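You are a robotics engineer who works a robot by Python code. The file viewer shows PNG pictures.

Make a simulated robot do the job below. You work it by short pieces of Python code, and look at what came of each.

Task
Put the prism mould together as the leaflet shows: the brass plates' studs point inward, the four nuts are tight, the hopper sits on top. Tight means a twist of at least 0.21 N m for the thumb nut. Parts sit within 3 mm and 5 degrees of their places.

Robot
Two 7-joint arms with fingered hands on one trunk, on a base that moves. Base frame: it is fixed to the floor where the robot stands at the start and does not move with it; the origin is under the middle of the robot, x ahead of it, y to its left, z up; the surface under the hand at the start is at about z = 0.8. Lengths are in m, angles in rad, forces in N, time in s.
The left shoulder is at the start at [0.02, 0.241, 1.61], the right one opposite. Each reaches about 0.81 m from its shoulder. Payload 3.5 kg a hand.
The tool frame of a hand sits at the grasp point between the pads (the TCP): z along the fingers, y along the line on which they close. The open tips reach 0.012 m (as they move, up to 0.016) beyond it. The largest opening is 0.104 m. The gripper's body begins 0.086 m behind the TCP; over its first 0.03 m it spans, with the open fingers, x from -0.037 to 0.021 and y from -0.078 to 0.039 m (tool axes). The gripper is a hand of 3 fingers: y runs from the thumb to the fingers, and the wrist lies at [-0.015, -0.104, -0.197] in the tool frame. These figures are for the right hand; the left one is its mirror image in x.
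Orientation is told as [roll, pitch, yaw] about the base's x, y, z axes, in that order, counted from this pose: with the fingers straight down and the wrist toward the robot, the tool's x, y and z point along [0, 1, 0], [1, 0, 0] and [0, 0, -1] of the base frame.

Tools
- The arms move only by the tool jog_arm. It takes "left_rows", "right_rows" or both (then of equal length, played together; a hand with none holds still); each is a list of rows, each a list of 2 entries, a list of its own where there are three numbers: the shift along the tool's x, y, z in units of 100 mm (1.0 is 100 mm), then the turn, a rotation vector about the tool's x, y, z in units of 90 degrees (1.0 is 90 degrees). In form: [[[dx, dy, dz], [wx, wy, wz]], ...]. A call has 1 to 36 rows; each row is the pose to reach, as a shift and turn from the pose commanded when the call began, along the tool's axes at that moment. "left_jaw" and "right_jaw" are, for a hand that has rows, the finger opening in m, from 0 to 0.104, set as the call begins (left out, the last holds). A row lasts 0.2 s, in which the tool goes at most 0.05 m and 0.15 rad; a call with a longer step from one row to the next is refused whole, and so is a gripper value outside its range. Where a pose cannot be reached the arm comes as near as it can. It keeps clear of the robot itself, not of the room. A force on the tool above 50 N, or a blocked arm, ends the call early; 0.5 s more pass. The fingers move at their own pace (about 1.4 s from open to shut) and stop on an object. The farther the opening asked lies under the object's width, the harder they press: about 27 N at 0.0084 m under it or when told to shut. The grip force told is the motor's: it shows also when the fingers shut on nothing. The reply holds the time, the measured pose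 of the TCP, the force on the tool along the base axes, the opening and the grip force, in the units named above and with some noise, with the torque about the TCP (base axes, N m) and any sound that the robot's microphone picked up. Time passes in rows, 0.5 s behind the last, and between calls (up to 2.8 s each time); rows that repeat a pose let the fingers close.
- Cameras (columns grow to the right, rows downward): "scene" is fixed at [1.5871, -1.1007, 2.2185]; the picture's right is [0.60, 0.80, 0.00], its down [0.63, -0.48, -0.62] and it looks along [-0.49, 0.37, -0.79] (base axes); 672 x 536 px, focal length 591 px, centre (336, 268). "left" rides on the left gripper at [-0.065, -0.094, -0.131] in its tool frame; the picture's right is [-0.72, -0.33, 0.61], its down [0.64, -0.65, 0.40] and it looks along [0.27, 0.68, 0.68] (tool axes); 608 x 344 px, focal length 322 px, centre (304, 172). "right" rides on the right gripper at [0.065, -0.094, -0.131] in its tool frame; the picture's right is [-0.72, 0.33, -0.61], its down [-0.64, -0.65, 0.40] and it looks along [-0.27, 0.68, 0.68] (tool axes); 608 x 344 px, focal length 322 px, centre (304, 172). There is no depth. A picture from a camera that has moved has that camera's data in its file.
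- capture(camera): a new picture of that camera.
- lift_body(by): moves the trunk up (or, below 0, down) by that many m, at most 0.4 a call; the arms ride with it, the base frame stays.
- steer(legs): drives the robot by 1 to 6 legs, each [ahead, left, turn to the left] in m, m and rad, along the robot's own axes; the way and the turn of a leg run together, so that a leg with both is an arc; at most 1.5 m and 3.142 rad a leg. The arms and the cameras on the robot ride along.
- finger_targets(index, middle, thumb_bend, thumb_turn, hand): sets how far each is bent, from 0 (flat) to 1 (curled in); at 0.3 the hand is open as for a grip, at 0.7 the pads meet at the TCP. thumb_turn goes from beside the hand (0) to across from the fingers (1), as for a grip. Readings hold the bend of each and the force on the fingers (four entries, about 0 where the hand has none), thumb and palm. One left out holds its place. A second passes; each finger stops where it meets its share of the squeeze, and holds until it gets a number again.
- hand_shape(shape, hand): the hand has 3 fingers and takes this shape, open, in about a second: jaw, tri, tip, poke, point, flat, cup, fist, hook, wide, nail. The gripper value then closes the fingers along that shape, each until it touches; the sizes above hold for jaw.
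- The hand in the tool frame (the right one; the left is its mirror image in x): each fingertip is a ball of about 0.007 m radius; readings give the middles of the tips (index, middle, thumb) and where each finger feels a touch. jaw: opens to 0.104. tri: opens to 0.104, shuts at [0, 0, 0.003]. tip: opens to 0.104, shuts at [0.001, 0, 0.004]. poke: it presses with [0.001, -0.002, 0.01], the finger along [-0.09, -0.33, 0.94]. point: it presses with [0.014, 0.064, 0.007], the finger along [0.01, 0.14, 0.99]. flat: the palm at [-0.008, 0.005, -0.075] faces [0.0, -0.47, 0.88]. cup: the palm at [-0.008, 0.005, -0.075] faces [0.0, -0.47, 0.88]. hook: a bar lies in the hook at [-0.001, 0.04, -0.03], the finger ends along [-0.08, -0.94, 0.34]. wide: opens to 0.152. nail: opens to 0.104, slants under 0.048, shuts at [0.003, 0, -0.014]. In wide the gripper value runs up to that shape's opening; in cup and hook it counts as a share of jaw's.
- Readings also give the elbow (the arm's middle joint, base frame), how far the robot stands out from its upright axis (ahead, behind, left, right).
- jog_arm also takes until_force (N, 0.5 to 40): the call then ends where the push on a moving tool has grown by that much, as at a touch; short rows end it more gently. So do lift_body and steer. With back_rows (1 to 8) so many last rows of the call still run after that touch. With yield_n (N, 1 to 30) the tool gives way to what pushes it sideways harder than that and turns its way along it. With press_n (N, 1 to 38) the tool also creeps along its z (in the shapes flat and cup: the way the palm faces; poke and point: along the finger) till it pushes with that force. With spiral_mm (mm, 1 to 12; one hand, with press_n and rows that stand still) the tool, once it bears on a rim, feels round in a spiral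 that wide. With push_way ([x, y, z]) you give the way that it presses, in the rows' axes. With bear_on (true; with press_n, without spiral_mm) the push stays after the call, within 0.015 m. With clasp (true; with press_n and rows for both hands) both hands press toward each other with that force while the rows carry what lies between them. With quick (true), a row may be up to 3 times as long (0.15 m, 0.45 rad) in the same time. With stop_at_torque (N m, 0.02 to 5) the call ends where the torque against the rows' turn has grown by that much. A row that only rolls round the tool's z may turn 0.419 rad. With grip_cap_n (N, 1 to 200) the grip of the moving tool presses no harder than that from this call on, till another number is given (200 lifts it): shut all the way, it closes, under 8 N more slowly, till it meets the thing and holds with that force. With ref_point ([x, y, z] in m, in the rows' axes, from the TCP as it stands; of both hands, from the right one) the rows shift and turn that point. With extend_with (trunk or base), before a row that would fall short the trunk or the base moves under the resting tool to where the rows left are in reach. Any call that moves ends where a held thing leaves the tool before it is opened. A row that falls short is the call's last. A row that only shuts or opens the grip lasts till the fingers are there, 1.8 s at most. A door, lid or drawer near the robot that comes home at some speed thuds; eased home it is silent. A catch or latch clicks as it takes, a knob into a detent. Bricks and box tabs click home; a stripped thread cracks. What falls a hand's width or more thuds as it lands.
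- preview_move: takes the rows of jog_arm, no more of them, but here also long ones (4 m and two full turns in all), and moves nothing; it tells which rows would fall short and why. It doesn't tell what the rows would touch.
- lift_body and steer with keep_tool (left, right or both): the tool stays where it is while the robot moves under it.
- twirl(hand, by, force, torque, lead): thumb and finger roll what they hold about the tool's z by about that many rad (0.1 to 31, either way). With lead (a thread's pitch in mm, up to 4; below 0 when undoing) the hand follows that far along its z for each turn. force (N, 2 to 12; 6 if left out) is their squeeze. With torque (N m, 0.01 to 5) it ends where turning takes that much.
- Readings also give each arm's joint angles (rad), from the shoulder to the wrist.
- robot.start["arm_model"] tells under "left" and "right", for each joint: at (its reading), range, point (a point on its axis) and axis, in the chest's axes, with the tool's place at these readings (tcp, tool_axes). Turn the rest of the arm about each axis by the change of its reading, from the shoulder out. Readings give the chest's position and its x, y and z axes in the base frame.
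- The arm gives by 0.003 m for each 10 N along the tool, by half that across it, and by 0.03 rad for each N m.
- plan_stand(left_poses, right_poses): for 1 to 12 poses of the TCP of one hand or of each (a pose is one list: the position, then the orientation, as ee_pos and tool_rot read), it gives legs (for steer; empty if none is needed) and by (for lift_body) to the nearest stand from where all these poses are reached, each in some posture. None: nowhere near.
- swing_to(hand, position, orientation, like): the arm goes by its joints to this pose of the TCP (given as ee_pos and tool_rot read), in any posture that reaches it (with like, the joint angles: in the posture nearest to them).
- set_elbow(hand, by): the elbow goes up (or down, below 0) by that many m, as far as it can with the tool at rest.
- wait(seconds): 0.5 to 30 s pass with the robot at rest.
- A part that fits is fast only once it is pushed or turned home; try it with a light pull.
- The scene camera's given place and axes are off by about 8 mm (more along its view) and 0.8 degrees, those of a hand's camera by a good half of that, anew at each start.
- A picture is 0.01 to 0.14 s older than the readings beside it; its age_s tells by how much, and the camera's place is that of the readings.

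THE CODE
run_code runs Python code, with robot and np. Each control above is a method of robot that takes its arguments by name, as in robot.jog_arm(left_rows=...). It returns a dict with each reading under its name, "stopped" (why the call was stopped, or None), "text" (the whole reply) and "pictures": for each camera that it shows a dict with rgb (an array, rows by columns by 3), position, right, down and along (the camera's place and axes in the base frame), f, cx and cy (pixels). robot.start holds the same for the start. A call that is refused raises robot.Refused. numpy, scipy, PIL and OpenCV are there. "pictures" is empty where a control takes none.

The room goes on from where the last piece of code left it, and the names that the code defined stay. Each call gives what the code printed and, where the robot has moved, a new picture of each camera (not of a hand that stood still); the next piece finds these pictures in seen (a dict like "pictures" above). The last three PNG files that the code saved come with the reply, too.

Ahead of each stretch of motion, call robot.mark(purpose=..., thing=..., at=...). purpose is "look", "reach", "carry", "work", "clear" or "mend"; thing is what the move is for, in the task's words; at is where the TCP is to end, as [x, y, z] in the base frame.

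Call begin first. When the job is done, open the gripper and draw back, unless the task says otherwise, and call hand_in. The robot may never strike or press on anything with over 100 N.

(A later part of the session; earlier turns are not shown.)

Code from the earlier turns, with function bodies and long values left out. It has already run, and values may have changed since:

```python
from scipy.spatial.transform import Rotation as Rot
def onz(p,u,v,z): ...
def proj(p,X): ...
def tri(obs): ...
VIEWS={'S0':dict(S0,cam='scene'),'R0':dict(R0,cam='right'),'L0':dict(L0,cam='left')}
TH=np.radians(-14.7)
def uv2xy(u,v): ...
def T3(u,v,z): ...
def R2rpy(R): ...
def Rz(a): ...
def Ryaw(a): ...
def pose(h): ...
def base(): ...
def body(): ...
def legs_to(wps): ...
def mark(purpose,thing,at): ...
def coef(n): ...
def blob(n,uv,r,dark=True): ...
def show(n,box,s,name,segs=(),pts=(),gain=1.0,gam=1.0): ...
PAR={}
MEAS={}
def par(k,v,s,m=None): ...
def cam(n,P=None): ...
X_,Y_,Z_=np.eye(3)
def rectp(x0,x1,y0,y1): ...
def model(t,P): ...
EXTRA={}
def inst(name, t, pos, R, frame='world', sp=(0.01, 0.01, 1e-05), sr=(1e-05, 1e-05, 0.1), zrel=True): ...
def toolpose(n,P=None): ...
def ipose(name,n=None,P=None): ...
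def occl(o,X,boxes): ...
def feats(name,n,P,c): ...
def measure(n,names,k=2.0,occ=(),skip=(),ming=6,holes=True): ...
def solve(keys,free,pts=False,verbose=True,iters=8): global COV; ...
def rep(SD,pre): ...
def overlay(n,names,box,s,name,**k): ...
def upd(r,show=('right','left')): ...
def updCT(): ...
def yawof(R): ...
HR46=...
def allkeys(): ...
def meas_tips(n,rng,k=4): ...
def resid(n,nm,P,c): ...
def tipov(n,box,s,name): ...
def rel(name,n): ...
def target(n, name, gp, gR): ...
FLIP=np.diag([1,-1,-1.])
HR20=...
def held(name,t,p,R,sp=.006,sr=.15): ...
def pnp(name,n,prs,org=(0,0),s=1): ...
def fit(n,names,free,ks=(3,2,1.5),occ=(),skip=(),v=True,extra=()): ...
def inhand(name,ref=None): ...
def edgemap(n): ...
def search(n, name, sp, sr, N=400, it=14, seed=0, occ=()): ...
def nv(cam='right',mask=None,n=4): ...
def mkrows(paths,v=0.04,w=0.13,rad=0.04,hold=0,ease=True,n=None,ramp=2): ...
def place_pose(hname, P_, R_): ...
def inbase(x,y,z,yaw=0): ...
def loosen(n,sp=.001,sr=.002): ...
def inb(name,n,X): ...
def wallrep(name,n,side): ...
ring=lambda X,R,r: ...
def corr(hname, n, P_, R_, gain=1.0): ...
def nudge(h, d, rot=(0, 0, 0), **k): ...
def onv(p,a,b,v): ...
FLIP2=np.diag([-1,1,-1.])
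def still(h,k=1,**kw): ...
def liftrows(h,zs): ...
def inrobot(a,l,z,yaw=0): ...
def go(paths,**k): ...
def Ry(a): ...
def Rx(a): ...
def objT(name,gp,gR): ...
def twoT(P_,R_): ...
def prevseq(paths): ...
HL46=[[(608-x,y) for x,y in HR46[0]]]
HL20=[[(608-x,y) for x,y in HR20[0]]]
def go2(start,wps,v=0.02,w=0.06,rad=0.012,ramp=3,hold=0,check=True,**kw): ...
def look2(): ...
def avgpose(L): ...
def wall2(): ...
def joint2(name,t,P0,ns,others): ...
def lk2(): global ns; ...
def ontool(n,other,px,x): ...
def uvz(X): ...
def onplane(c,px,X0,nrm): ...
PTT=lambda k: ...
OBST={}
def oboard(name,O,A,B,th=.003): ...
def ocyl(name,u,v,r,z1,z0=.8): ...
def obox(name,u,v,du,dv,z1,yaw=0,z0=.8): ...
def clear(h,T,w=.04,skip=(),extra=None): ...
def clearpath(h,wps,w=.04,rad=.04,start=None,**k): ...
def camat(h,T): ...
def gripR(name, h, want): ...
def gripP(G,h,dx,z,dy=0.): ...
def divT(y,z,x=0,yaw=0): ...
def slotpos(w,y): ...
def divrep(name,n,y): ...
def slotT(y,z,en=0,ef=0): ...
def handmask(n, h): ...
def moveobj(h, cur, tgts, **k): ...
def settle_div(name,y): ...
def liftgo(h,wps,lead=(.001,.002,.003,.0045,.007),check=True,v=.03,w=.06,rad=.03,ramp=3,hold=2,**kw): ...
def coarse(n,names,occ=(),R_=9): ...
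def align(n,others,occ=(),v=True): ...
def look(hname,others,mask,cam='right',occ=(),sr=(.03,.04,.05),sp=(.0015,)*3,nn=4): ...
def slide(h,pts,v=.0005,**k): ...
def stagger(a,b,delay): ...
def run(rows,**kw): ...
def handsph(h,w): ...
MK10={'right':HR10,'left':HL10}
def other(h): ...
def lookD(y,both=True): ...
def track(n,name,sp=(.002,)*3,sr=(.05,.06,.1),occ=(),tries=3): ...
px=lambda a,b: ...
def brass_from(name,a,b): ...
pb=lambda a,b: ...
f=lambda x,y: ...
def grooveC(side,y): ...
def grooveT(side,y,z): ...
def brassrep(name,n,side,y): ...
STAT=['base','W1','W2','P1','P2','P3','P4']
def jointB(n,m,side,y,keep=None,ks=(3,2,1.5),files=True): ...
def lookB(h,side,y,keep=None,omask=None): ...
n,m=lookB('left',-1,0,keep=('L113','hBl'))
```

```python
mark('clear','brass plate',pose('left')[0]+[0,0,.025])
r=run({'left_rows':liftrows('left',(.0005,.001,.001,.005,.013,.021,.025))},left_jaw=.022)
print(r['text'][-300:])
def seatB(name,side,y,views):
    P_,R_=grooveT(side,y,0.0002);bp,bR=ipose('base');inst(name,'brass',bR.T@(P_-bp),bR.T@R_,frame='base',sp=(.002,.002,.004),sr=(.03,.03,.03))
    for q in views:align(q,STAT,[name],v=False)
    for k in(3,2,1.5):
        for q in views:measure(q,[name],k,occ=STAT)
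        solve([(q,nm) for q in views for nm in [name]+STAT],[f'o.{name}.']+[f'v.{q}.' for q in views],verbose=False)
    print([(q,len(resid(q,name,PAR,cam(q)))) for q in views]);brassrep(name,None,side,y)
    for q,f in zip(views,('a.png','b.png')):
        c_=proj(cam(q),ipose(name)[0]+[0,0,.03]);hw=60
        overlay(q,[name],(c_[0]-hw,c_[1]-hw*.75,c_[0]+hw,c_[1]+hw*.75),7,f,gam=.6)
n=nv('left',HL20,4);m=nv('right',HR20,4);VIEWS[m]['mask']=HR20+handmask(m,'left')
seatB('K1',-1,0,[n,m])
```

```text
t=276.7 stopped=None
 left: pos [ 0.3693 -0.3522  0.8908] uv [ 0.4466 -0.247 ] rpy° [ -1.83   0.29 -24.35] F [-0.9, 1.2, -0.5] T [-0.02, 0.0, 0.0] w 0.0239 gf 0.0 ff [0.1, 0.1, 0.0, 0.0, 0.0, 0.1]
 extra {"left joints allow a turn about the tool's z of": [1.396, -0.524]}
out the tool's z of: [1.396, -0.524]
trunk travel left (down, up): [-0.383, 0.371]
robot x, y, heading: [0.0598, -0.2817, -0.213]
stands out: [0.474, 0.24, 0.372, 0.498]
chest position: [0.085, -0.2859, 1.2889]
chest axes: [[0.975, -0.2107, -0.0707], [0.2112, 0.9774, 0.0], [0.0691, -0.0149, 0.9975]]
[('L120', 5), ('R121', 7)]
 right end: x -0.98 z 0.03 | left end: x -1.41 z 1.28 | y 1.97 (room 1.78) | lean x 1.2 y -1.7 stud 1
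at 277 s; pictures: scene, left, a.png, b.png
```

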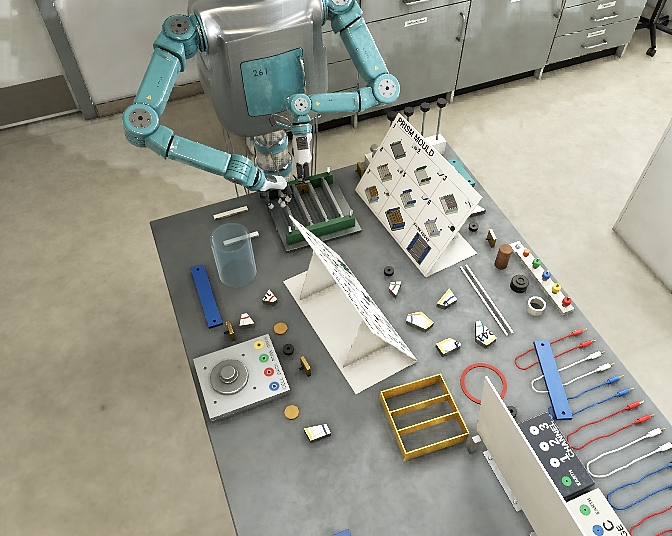

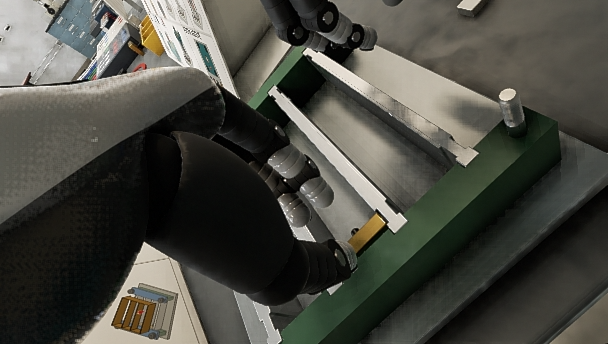

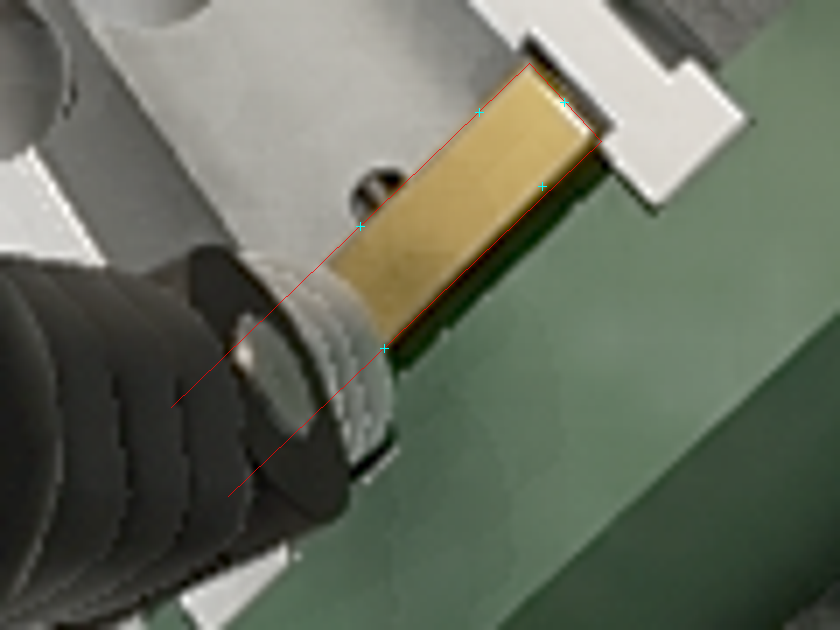

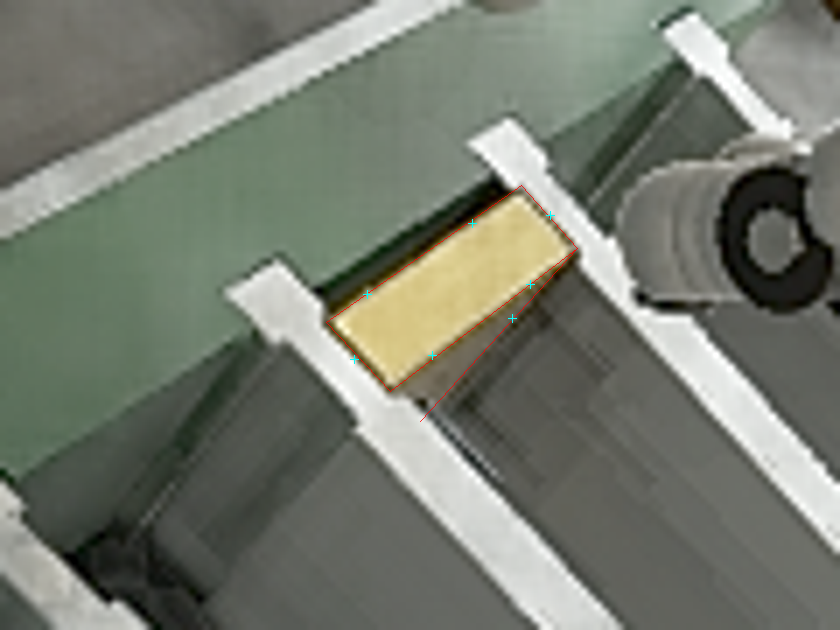

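```python
def asif(T,stand):
    # the pose that lies to the robot now as T would lie to it at that stand
    b=base();xy=uv2xy(*stand[:2]);a=TH+np.radians(stand[2]);D=Rz(b[2]-a)
    return np.array([b[0],b[1],0])+D@(T[0]-[xy[0],xy[1],0]),D@T[1]
def brassgrip(name,h,want,roll=0,tw=0,dx=0.,z=.034):
    # tool pose in the plate's frame: twist about the upright, then lean about the pinch line
    G=gripR(name,h,want);Gt=G@Rz(np.radians(tw))@Ry(roll)
    tip=np.array([0,0,z-.0035])+G@np.array([dx,0,0]);return tip-Gt@np.array([0,0,.0035]),Gt
for roll,dx in((15,-.003),(20,-.003),(20,-.005),(25,-.004)):
    g6=brassgrip('B6','left',-90,roll,8,dx,.033);T6=objT('B6',*g6);print(roll,dx,np.degrees(R2rpy(T6[1]))-[0,0,np.degrees(TH)],clear('left',T6,.026))
g6=brassgrip('B6','left',-90,20,8,-.004,.033);T6=objT('B6',*g6)
g2=brassgrip('B2','right',-90,0,-3,0);T2=objT('B2',*g2);print(uvz(T2[0]),np.degrees(R2rpy(T2[1]))-[0,0,np.degrees(TH)],clear('right',T2,.03))
for stand in((1.16,.585,-120),(1.16,.57,-120),(1.2,.575,-115),(1.14,.58,-125)):
    a,b=asif(T6,stand),asif(T2,stand);print(stand)
    prevseq({'left':[a]})
    print(robot.plan_stand(left_poses=[[*a[0],*R2rpy(a[1])]],right_poses=[[*b[0],*R2rpy(b[1])]])['text'].replace('\n',' '))
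print(robot.start['chest position'],robot.start['chest axes'])
show('R91',(130,170,430,344),4,'a.png',gam=.7)
```

```text
15 -0.003 [ 15.       0.     -95.5028] [(0.0123, 'board3', 5), (0.0202, 'darkbox', 1), (0.0226, 'boardpost', 3)]
20 -0.003 [ 20.       0.     -95.5028] [(0.0158, 'board3', 5), (0.0204, 'darkbox', 1), (0.0239, 'boardpost', 3)]
20 -0.005 [ 20.       0.     -95.5028] [(0.0178, 'board3', 5), (0.0224, 'darkbox', 1), (0.0258, 'boardpost', 3)]
25 -0.004 [ 25.       0.     -95.5028] [(0.0203, 'board3', 5), (0.0218, 'darkbox', 1), (0.0262, 'boardpost', 3)]
[0.8618 0.2268 0.8341] [  0.       0.     -95.9119] [(0.0252, 'termbar', 11), (0.0536, 'brown', 6), (0.0962, 'rods', 2)]
(1.16, 0.585, -120)
every row is in reach
left fingertips at the last pose, as now bent (base frame): [[0.666, 0.139, 0.828], [0.662, 0.154, 0.835], [0.629, 0.136, 0.832]]
legs: [] by: -0.1
(1.16, 0.57, -120)
every row is in reach
left fingertips at the last pose, as now bent (base frame): [[0.651, 0.134, 0.828], [0.648, 0.15, 0.835], [0.615, 0.131, 0.832]]
legs: [] by: -0.1
(1.2, 0.575, -115)
every row is in reach
left fingertips at the last pose, as now bent (base frame): [[0.7, 0.043, 0.828], [0.698, 0.059, 0.835], [0.663, 0.043, 0.832]]
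legs: [] by: -0.1
(1.14, 0.58, -125)
every row is in reach
left fingertips at the last pose, as now bent (base frame): [[0.614, 0.207, 0.828], [0.609, 0.222, 0.835], [0.578, 0.201, 0.832]]
legs: [] by: -0.1
[0.0004, 0.0, 1.6099] [[1.0, 0.0, -0.0007], [0.0, 1.0, 0.0], [0.0007, 0.0, 1.0]]
at 277 s; pictures: scene, a.png
```

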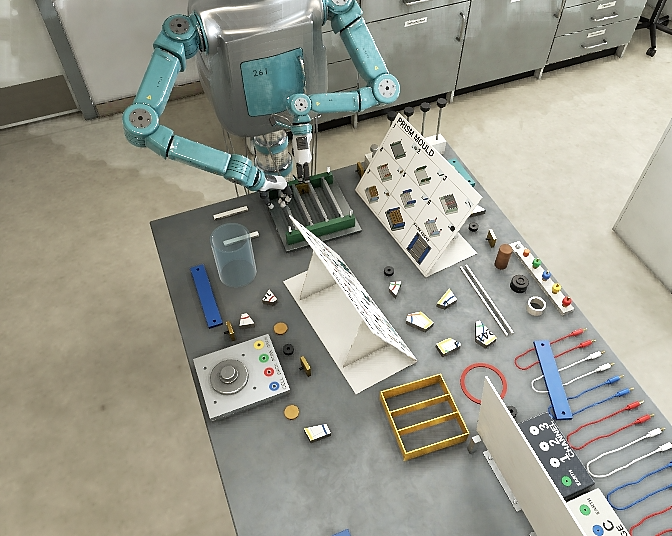

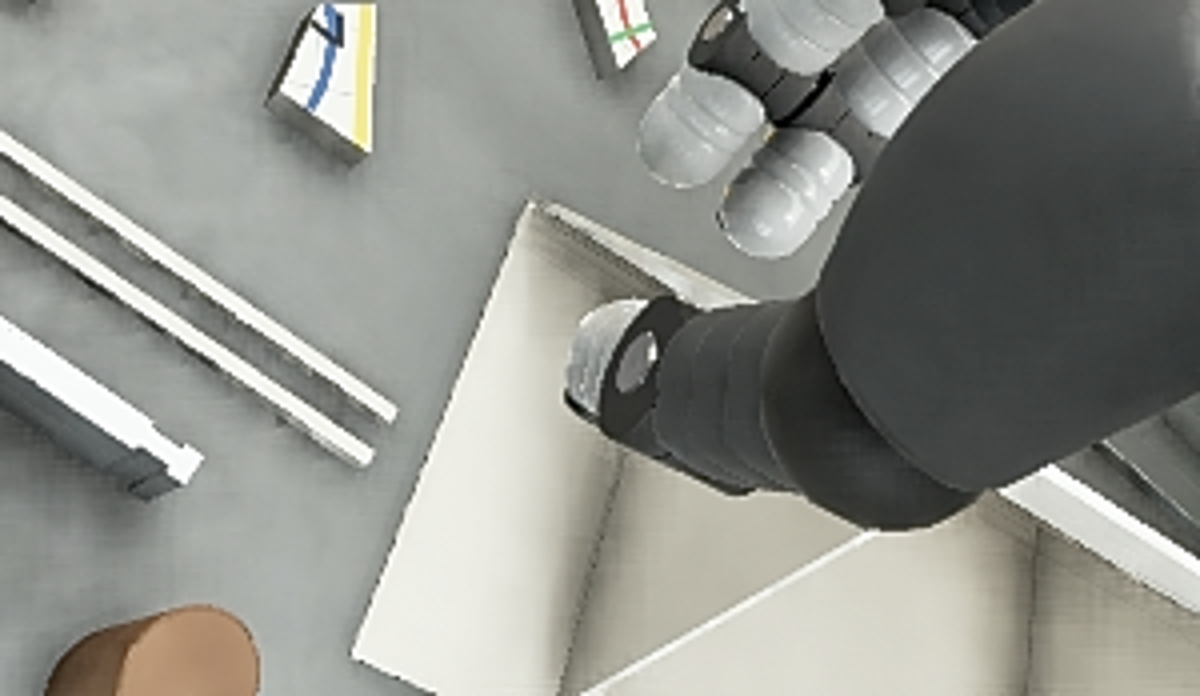

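```python
cR=cam('R91');f=lambda x,y:(130+x/4,170+y/4)
print([uvz(onz(cR,*f(*p),.801)).round(3) for p in((355,657),(532,203),(560,695),(620,455),(1030,690))])
DR={'right':inrobot(.44,-.21,1.135),'left':inrobot(.44,.21,1.135)}
pl,Rl=pose('left');pr,Rr=pose('right')
paths={'left':[(T3(.47,-.2,1.0),None),(T3(.53,-.12,1.11),DR['left'][1]),DR['left']],'right':[(T3(.54,-.40,.98),Ryaw(TH+np.radians(70))),DR['right']]}
for h in paths:print(clearpath(h,paths[h],.025,rad=.06))
mark('reach','next two brass plates',T3(1.12,.10,1.135))
r=go(paths,v=.04,w=.14,rad=.06)
L=legs_to([(0.05,0.33,0),(0.373,0.66,-90),(1.16,0.595,-120)]);print(np.round(L,3))
r=upd(robot.steer(legs=L));body()
```

```text
[array([0.883, 0.164, 0.801]), array([ 0.905, -0.025,  0.801]), array([0.802, 0.138, 0.801]), array([0.818, 0.046, 0.801]), array([0.56 , 0.017, 0.801])]
[(0.0269, 'wall-1', 10), (0.0787, 'post-11', 10), (0.0856, 'post-1-1', 0), (0.1122, 'leaf1', 1)]
[(0.0793, 'post1-1', 1), (0.08, 'wall1', 1), (0.0876, 'wall-1', 0), (0.0896, 'post-1-1', 0)]
t=280.0 stopped=None
 left: pos [ 0.5365 -0.1679  1.1353] uv [ 0.5615 -0.0263] rpy° [  0.23   0.11 -11.8 ] F [0.0, 0.1, 0.9] T [-0.01, 0.02, -0.01] w 0.0239 gf 0.0 ff [0.0, 0.0, 0.0, 0.1, 0.0, 0.0]
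 right: pos [ 0.4467 -0.5791  1.1356] uv [ 0.579  -0.4468] rpy° [  0.11   0.   -12.2 ] F [0.0, 0.6, 0.3] T [0.0, 0.01, -0.03] w 0.0205 gf 0.1 ff [0.0, 0.0, 0.0, 0.0, 0.0, 0.1]
 extra {"left joints allow a turn about the tool's z of": [3.84, -1.92], "right joints allow a turn about the tool's z of": [1.92, -3.84]}
[[-0.067  0.589 -0.044]
 [-0.005  0.513 -1.571]
 [-0.143  0.786 -0.524]]
t=291.4 stopped=None
 right: pos [0.8079 0.1219 1.135 ] uv [0.7505 0.3229] rpy° [   0.     0.  -134.7] F [-0.4, -0.5, -0.4] T [0.0, -0.03, 0.0] w 0.0205 gf 0.0 ff [0.0, 0.1, 0.0, 0.0, 0.0, 0.0]
 left: pos [ 1.1061 -0.1746  1.1353] uv [1.1142 0.1118] rpy° [   0.23    0.17 -134.42] F [0.0, -0.6, 0.7] T [-0.02, -0.02, -0.03] w 0.0239 gf 0.0 ff [0.1, 0.0, 0.1, 0.1, 0.0, 0.0]
 extra {'cut short': 'leg 2'}
base uv [1.1531 0.6011] hd -134.76 chest [1.1419 0.5779] 1.2905 [[-0.703, -0.7077, -0.0701], [0.7094, -0.7048, -0.0001], [-0.0493, -0.0498, 0.9975]] out [0.498, 0.24, 0.543, 0.544] trunk [-0.384, 0.37]
  right q [1.691, 1.014, -1.457, 2.281, 1.075, -1.475, 1.272] elbow [0.6225 0.6391] 1.2993
  left q [1.398, 0.965, -1.122, 2.279, 1.009, -1.637, 1.187] elbow [1.4454 0.1568] 1.2547
at 291 s; pictures: scene, right, left
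```

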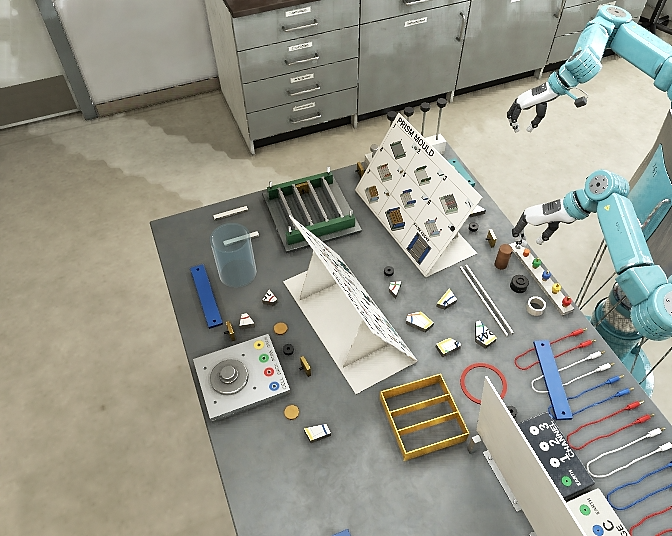

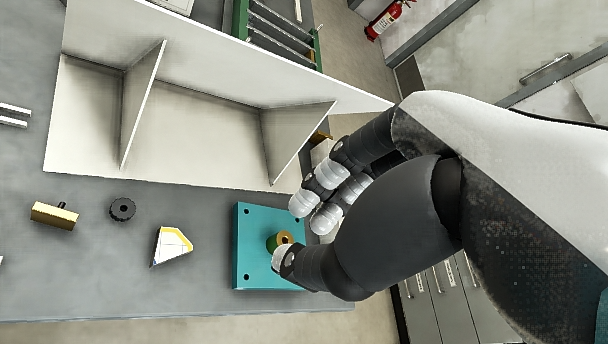

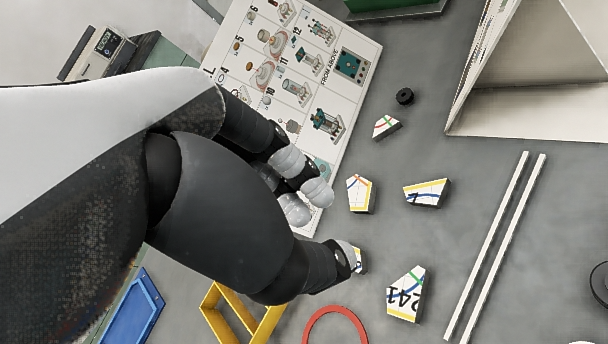

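```python
nR=nv('right',HR20,4);nL=nv('left',HL20,4)
fit(nR,['B2'],['o.B2.']);print(uvz(ipose('B2')[0]),np.degrees(yawof(ipose('B2')[1])-TH))
print('N2',uvz(onz(cam(nR),*blob(nR,(123,208),4)[0],.817)),'N1',uvz(onz(cam(nL),404,94,.817)))
oboard('gus1',T3(.802,.138,.8),T3(.82,-.02,.8)-T3(.802,.138,.8),np.array([0,0,.12]))
g2=brassgrip('B2','right',-90,0,-3,0);T2=objT('B2',*g2)
g6=brassgrip('B6','left',-90,20,8,-.003,.033);T6=objT('B6',*g6)
eu=np.array([np.cos(TH),np.sin(TH),0]);ev=np.array([-np.sin(TH),np.cos(TH),0])
H6=(T6[0]+[0,0,.04]-eu*.012,T6[1])
paths={'right':[(T2[0]+[0,0,.14]+ev*.02,T2[1]),(T2[0]+[0,0,.045],T2[1])],'left':[(H6[0]+[0,0,.08]-eu*.04+ev*.03,T6[1]),H6]}
for h in paths:print(clearpath(h,paths[h],.03,rad=.06))
prevseq({'left':[H6,T6]})
mark('reach','next two brass plates',H6[0])
r=go(paths,v=.035,rad=.06,ramp=3,hold=2,right_jaw=.030,left_jaw=.028)
nR=nv('right',HR46+HR20,4);nL=nv('left',HL46+HL20,4)
overlay(nR,['B2'],(150,150,380,344),4,'a.png',gam=.8);overlay(nL,['B6'],(230,120,460,344),4,'b.png',gam=.8)
```

```text
R122:B2 n10 med0.58 out0
[0.8612 0.2272 0.8001] 168.2094994463891
N2 [0.7933 0.204  0.817 ] N1 [ 0.8492 -0.1191  0.817 ]
[(0.0397, 'termbar', 10), (0.0493, 'gus1', 5), (0.0581, 'brown', 0), (0.083, 'leaf1', 8)]
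[(0.0231, 'board3', 1), (0.0378, 'boardpost', 1), (0.0464, 'darkbox', 1), (0.2093, 'leaf1', 2)]
every row is in reach
left fingertips at the last pose, as now bent (base frame): [[1.297, -0.467, 0.826], [1.311, -0.472, 0.833], [1.314, -0.434, 0.83]]
t=294.9 stopped=None
 right: pos [0.8898 0.0012 0.8781] uv [0.8604 0.227 ] rpy° [   0.06    0.06 -113.62] F [-0.2, 0.3, -0.1] T [0.03, -0.01, -0.01] w 0.0311 gf 0.0 ff [0.1, 0.0, 0.1, 0.0, 0.0, 0.0]
 left: pos [ 1.2937 -0.4489  0.8719] uv [ 1.3653 -0.1059] rpy° [  20.17   -0.23 -110.35] F [0.1, -1.4, -0.5] T [-0.05, 0.03, 0.01] w 0.0292 gf 0.1 ff [0.0, 0.1, 0.1, 0.0, 0.0, 0.0]
 extra {'left_mean force': [-0.1, 0.02, 0.06], 'right_mean force': [0.34, -0.01, -0.46], "left joints allow a turn about the tool's z of": [1.396, -1.396], "right joints allow a turn about the tool's z of": [2.443, -0.698]}
at 295 s; pictures: scene, right, left, a.png, b.png
```

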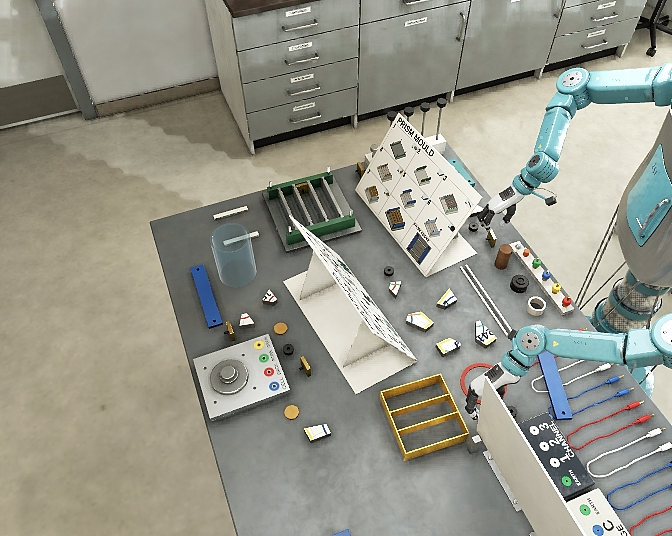

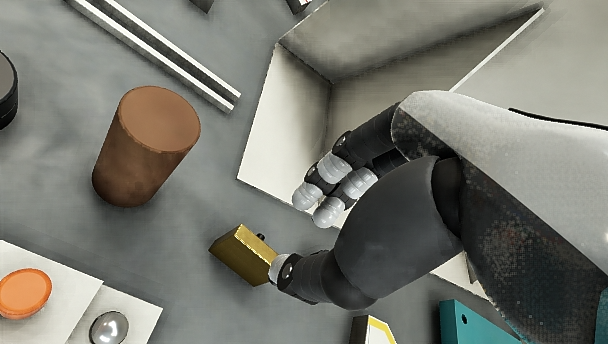

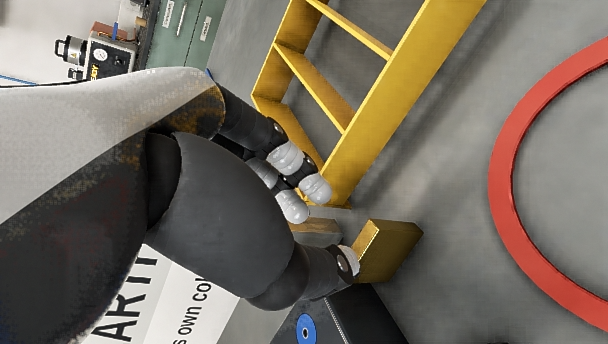

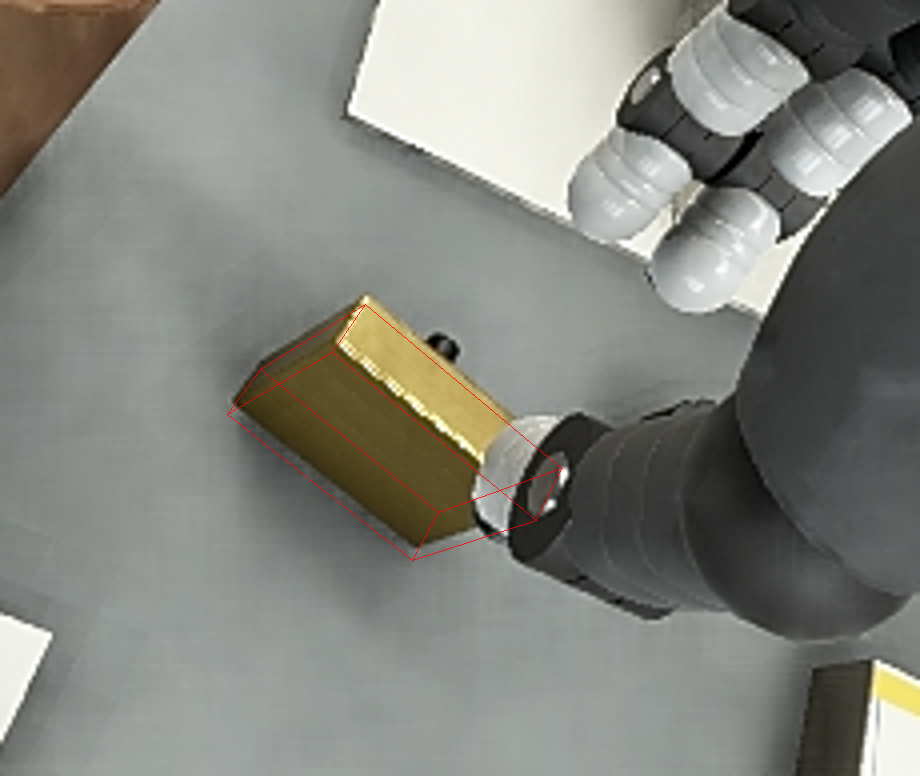

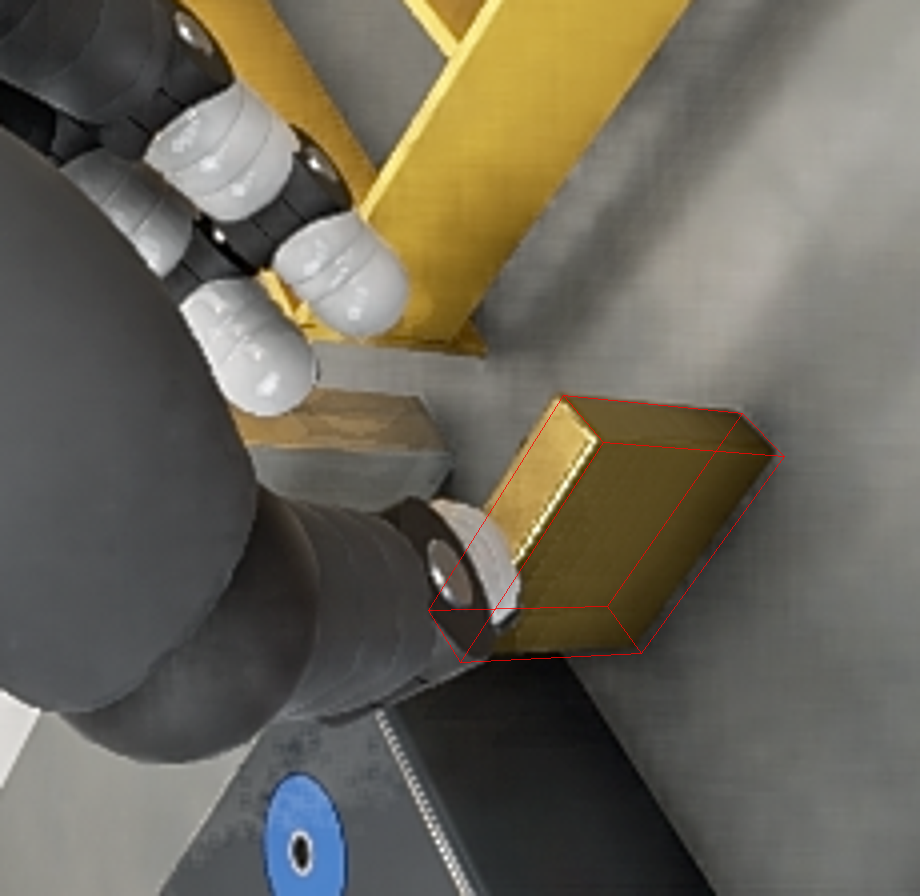

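```python
fit(nR,['B2'],['o.B2.'],ks=(4,3,2,1.5));fit(nL,['B6'],['o.B6.'])
show('S0',(370,365,480,470),9,'a.png');show('L92',(335,0,480,120),8,'b.png');show(nL,(235,0,500,230),4,'c.png')
```

```text
R124:B2 n10 med0.36 out0
L125:B6 n13 med0.65 out0
at 295 s; pictures: a.png, b.png, c.png
```

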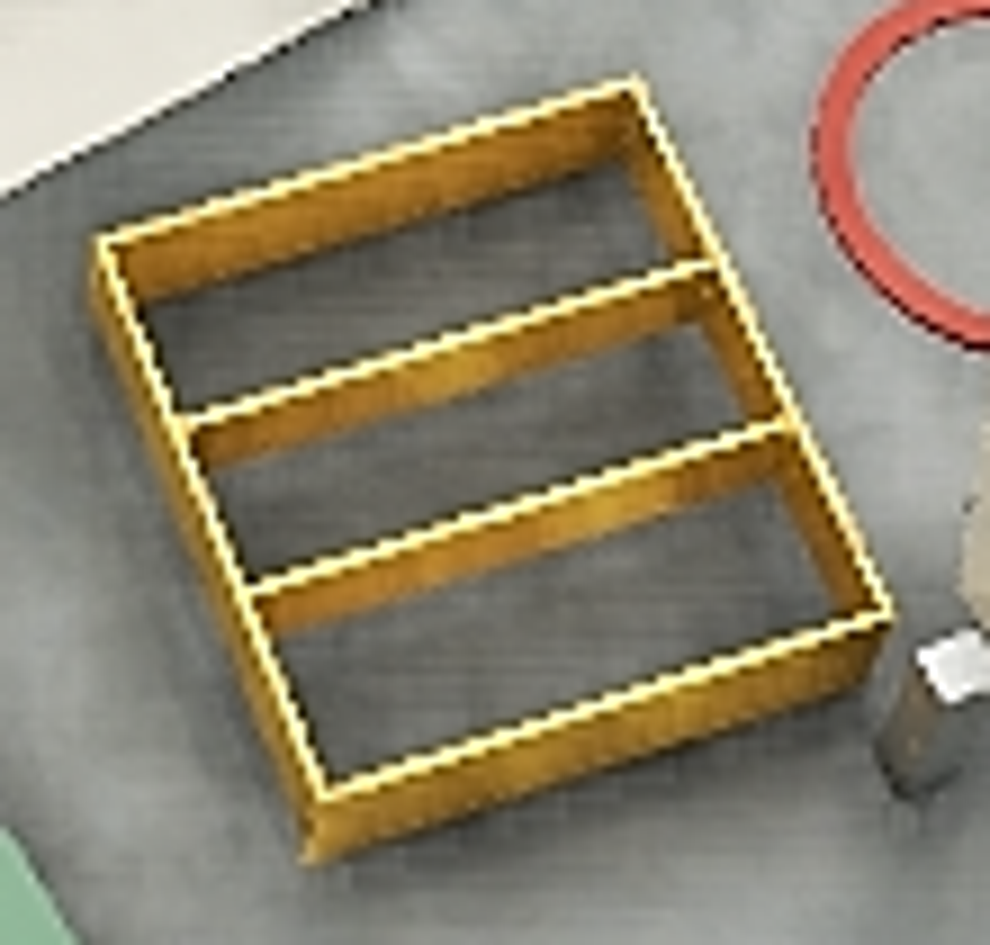

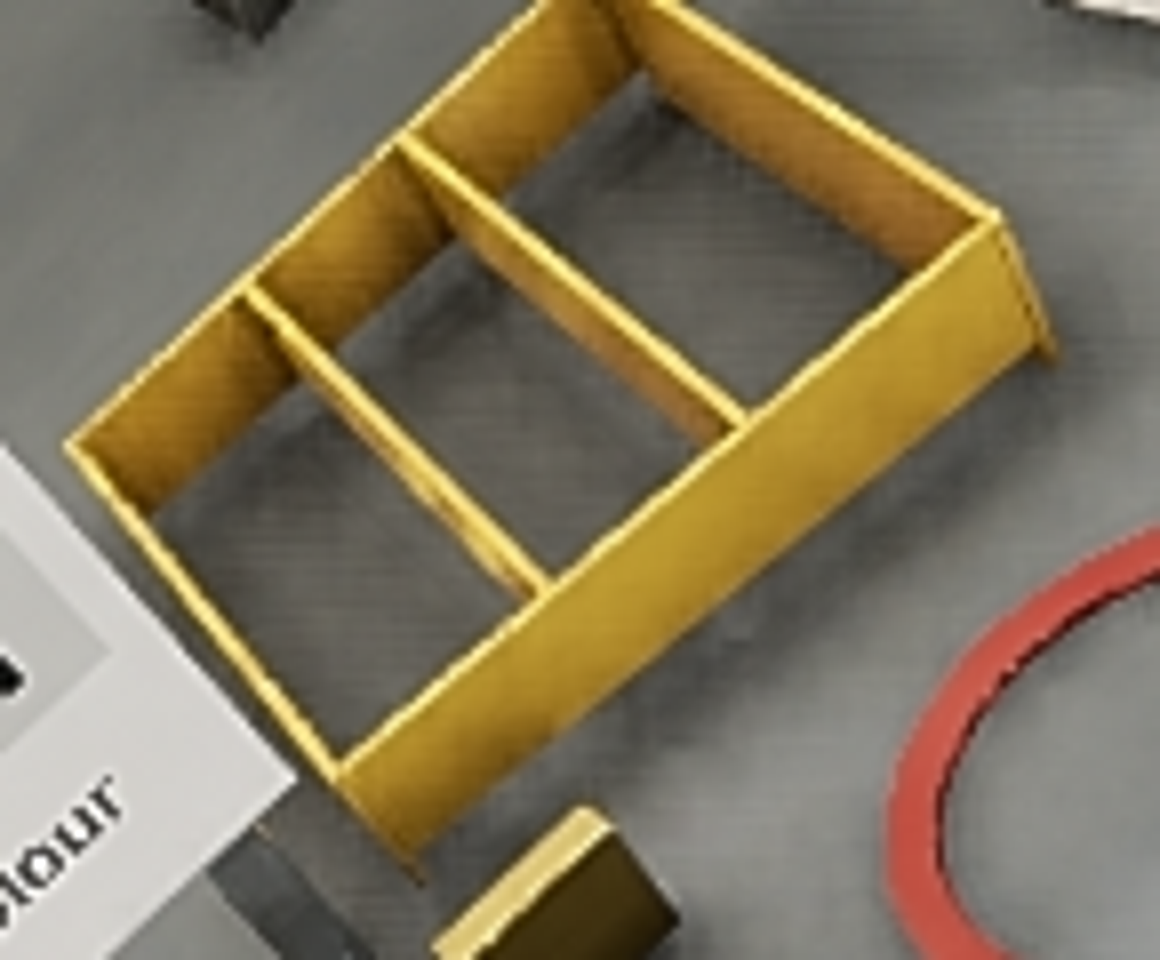

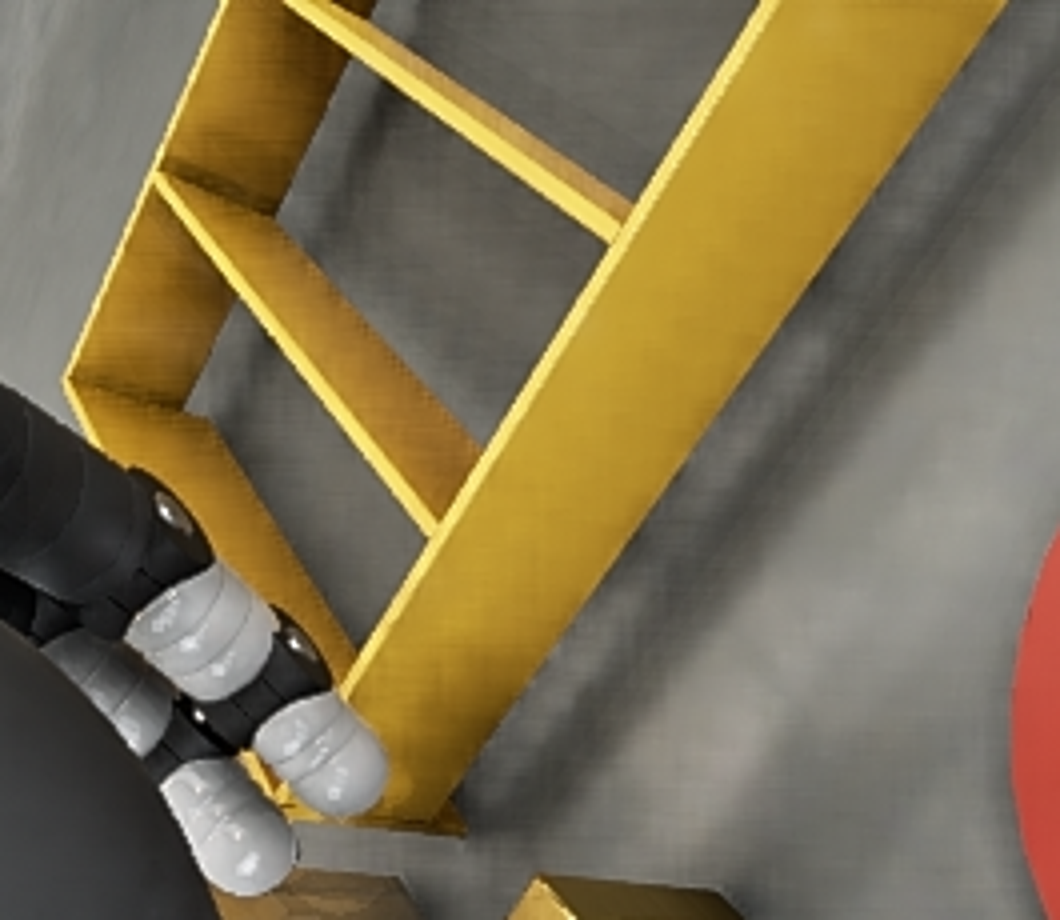

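```python
cS=cam('S0');c92=cam('L92')
a=lambda x,y:(370+x/9,365+y/9);b=lambda x,y:(335+x/8,y/8)
C=[tri([(cS,*a(*p)),(c92,*b(*q))]) for p,q in(((635,75),(1003,210)),((893,612),(335,785)),((322,803),(62,440)))]
for X_,e in C:print(uvz(X_).round(4),np.round(e,2).tolist())
A_,B_,C_=[x[0] for x in C];print(np.linalg.norm(A_-B_),np.linalg.norm(B_-C_))
for k,v_,s in(('Lh',np.linalg.norm(B_-C_),.003),('Wh',np.linalg.norm(A_-B_),.003),('Hh',(A_[2]+B_[2]+C_[2])/3-.8,.003),('Th',.003,.0007),('Tp',.003,.0007),('Sk',.008,.003),('Pp',.05,.002)):par('d.'+k,float(v_),s)
def hopmodel(P):
    d=lambda k:P['d.'+k];L,W,H,T,S=d('Lh')/2,d('Wh')/2,d('Hh'),d('Th'),d('Sk');E=[];X_=np.array([1.,0,0]);Y_=np.array([0,1.,0]);B=[]
    for s in(1,-1):
        E+=[([-L,s*W,H],[L,s*W,H],Z_,s*Y_,'t'),([s*L,-W,H],[s*L,W,H],Z_,s*X_,'t'),([-L,s*W,0],[L,s*W,0],-Z_,s*Y_,'b'),([s*L,-W+T,S],[s*L,W-T,S],-Z_,s*X_,'b'),
            ([-L+T,s*(W-T),H],[L-T,s*(W-T),H],Z_,-s*Y_,'t'),([-L+T,s*(W-T),0],[L-T,s*(W-T),0],-Z_,-s*Y_,'b')]
        p,t=d('Pp')/2,d('Tp')/2
        for y0,y1 in((-W+T,-p-t),(-p+t,p-t),(p+t,W-T)):E+=[([s*(L-T),y0,H],[s*(L-T),y1,H],Z_,-s*X_,'t'),([s*(L-T),y0,S],[s*(L-T),y1,S],-Z_,-s*X_,'b')]
        for q in(1,-1):E+=[([-L+T,s*p+q*t,H],[L-T,s*p+q*t,H],Z_,q*Y_,'t'),([-L+T,s*p+q*t,S],[L-T,s*p+q*t,S],-Z_,q*Y_,'b'),([s*L,q*W,0],[s*L,q*W,H],s*X_,q*Y_,'v')]
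        B+=[((-L,min(s*W,s*(W-T)),0),(L,max(s*W,s*(W-T)),H)),((min(s*L,s*(L-T)),-W,S),(max(s*L,s*(L-T)),W,H)),((-L,s*p-t,S),(L,s*p+t,H))]
    return E,[],[],B
EXTRA['hop']=hopmodel
cen=(A_+C_)/2;inst('HP','hop',[cen[0],cen[1],0],Rz(np.arctan2(*(C_-B_)[[1,0]])))
vs=['S0','L92',nL]
for k in(3,2,1.5,1.2):
    for q in vs:measure(q,['HP'],k,occ=['B6'])
    SD=solve([(q,'HP') for q in vs]+[(nL,'B6'),('L92','B6')],['o.HP.','o.B6.','d.Lh','d.Wh','d.Hh','d.Th','d.Tp','d.Sk','d.Pp','v.L92.',f'v.{nL}.'],verbose=k<1.3)
print({k:(round(PAR['d.'+k]*1000,1),round(SD['d.'+k]*1000,2)) for k in('Lh','Wh','Hh','Th','Tp','Sk','Pp')},uvz(ipose('HP')[0]),np.degrees(yawof(ipose('HP')[1])-TH))
p,R=ipose('HP');OBST['hopper']=(p+[0,0,PAR['d.Hh']/2],R,np.array([PAR['d.Lh'],PAR['d.Wh'],PAR['d.Hh']])/2,0)
T6=objT('B6',*g6);print(clear('left',T6,.029))
overlay(nL,['HP','B6'],(235,0,500,300),3.5,'c.png');overlay('L92',['HP'],(335,0,480,120),7,'b.png')
```

```text
[ 1.2265 -0.1496  0.8458] [[0.04, 0.1], [0.11, -0.16]]
[ 1.3938 -0.1606  0.8438] [[0.24, 0.36], [0.31, -0.49]]
[ 1.3831 -0.3249  0.8459] [[-0.06, -0.11], [-0.07, 0.13]]
0.1676066037226699 0.16459318353749375
S0:HP n44 med0.57 out2 | L92:HP n43 med0.33 out0 | L125:HP n37 med0.19 out0 | L125:B6 n13 med0.76 out0 | L92:B6 n8 med0.39 out0
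{'Lh': (164.3, np.float64(0.22)), 'Wh': (168.3, np.float64(0.22)), 'Hh': (44.6, np.float64(0.22)), 'Th': (3.0, np.float64(0.1)), 'Tp': (3.0, np.float64(0.1)), 'Sk': (10.5, np.float64(0.25)), 'Pp': (49.9, np.float64(0.11))} [ 1.3046 -0.2372  0.8001] -94.04017418310526
[(0.0072, 'hopper', 3), (0.0172, 'board3', 5), (0.0215, 'darkbox', 1)]
at 295 s; pictures: c.png, b.png
```

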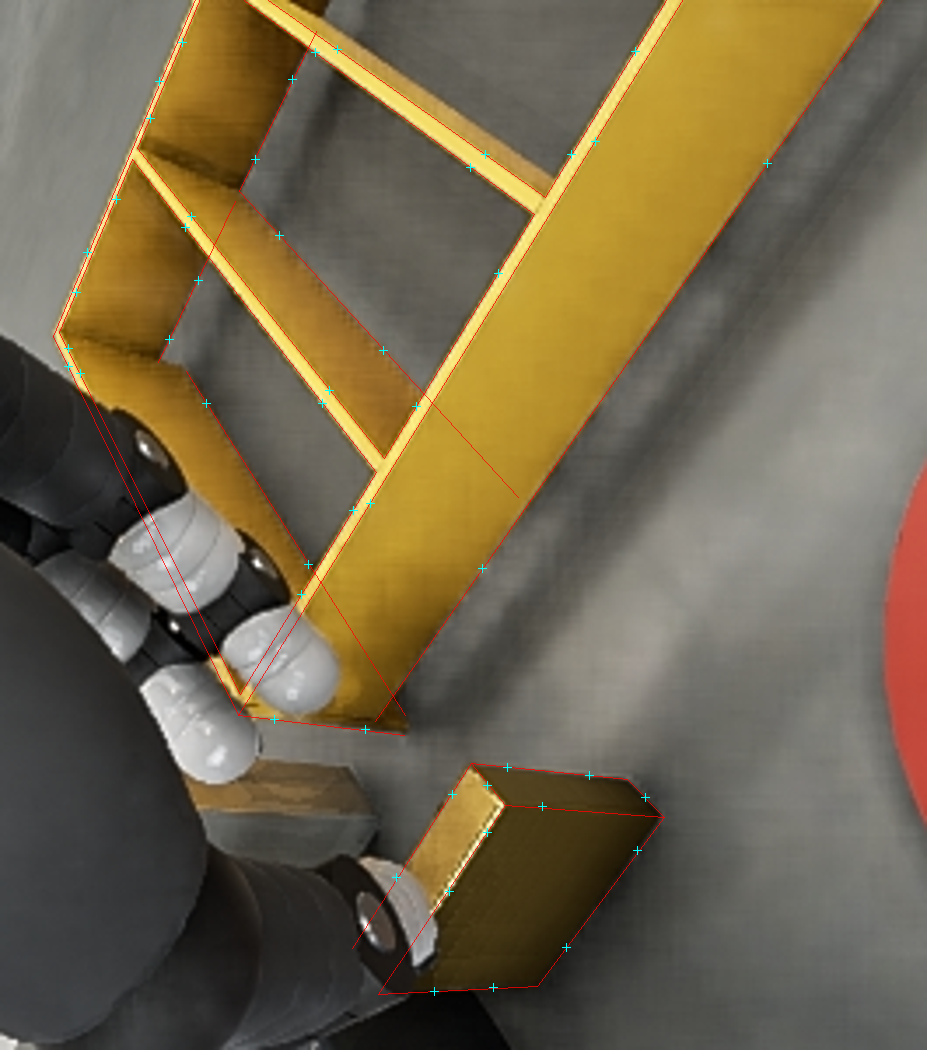

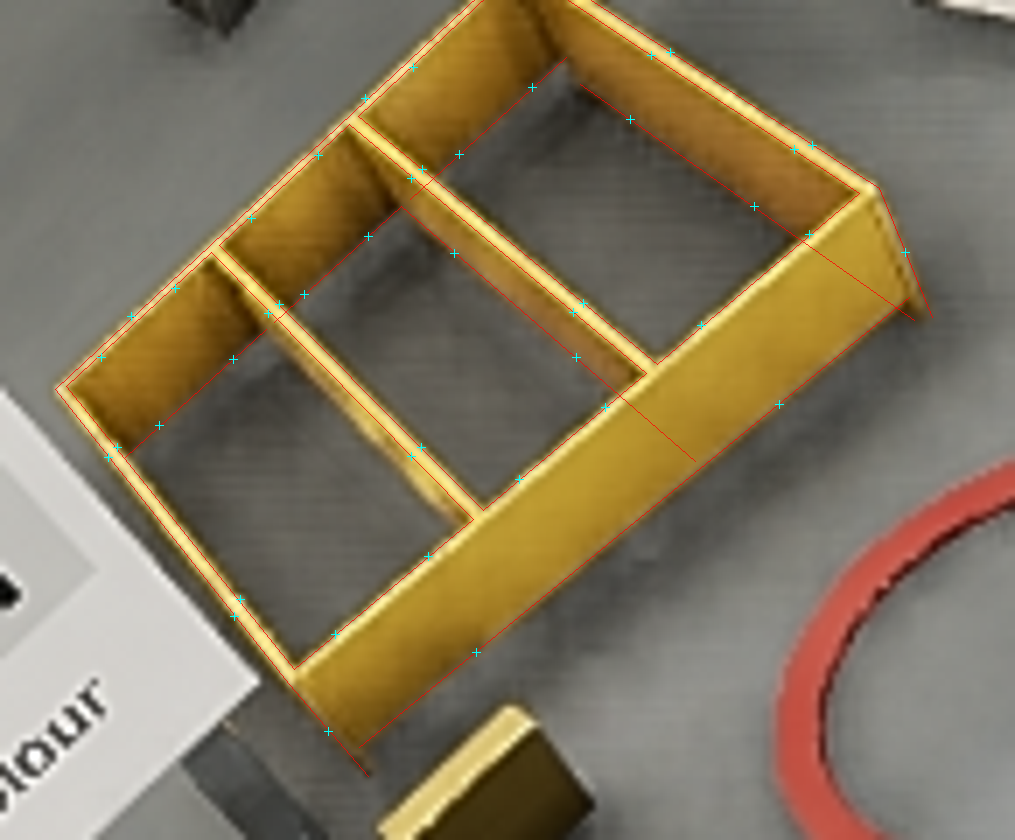

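```python
TR=target(nR,'B2',*g2);TL=target(nL,'B6',*g6)
mark('reach','next two brass plates',TL[0])
r=go({'right':[(TR[0]+[0,0,.022],TR[1]),TR],'left':[(TL[0]+[0,0,.022]+ev*.001,TL[1]),TL]},v=.012,rad=.01,hold=2,left_jaw=.024)
nR=nv('right',HR46+HR20,4);nL=nv('left',HL46+HL20,4)
fit(nR,['B2'],['o.B2.'],ks=(4,3,2,1.5));fit(nL,['B6'],['o.B6.'],ks=(4,3,2,1.5))
def griperr(n,name,g):
    T=target(n,name,*g);p,R=pose(VIEWS[n]['cam']);print(name,'to go in tool mm',(R.T@(T[0]-p)*1000).round(2),np.degrees(Rot.from_matrix(R.T@T[1]).as_rotvec()).round(2));return T
TR=griperr(nR,'B2',g2);TL=griperr(nL,'B6',g6)
overlay(nR,['B2'],(190,140,380,330),4,'a.png',gam=.8);overlay(nL,['B6'],(230,140,420,330),4,'b.png',gam=.8)
```

```text
t=296.6 stopped=None
 right: pos [0.8927 0.0013 0.8341] uv [0.8632 0.2278] rpy° [   0.11    0.06 -112.59] F [0.1, -0.4, 0.8] T [-0.02, 0.03, 0.02] w 0.0311 gf 0.1 ff [0.0, 0.0, 0.0, 0.1, 0.0, 0.0]
 left: pos [ 1.3071 -0.4517  0.8327] uv [ 1.3789 -0.1052] rpy° [  19.77   -0.11 -111.04] F [-0.7, 0.1, -0.1] T [0.0, 0.03, -0.01] w 0.0223 gf 0.0 ff [0.1, 0.0, 0.0, 0.1, 0.0, 0.0]
 extra {'left_mean force': [-0.24, -0.12, -0.11], 'right_mean force': [-0.26, 0.06, 0.21], "left joints allow a turn about the tool's z of": [0.524, -1.222], "right joints allow a turn about the tool's z of": [2.269, -0.698]}
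R126:B2 n12 med0.81 out2
L127:B6 n12 med1.02 out0
B2 to go in tool mm [-1.97  1.48  1.36] [-0.01 -0.06  0.66]
B6 to go in tool mm [-0.46  0.76  0.  ] [ 0.37  0.2  -0.54]
at 297 s; pictures: scene, right, left, a.png, b.png
```

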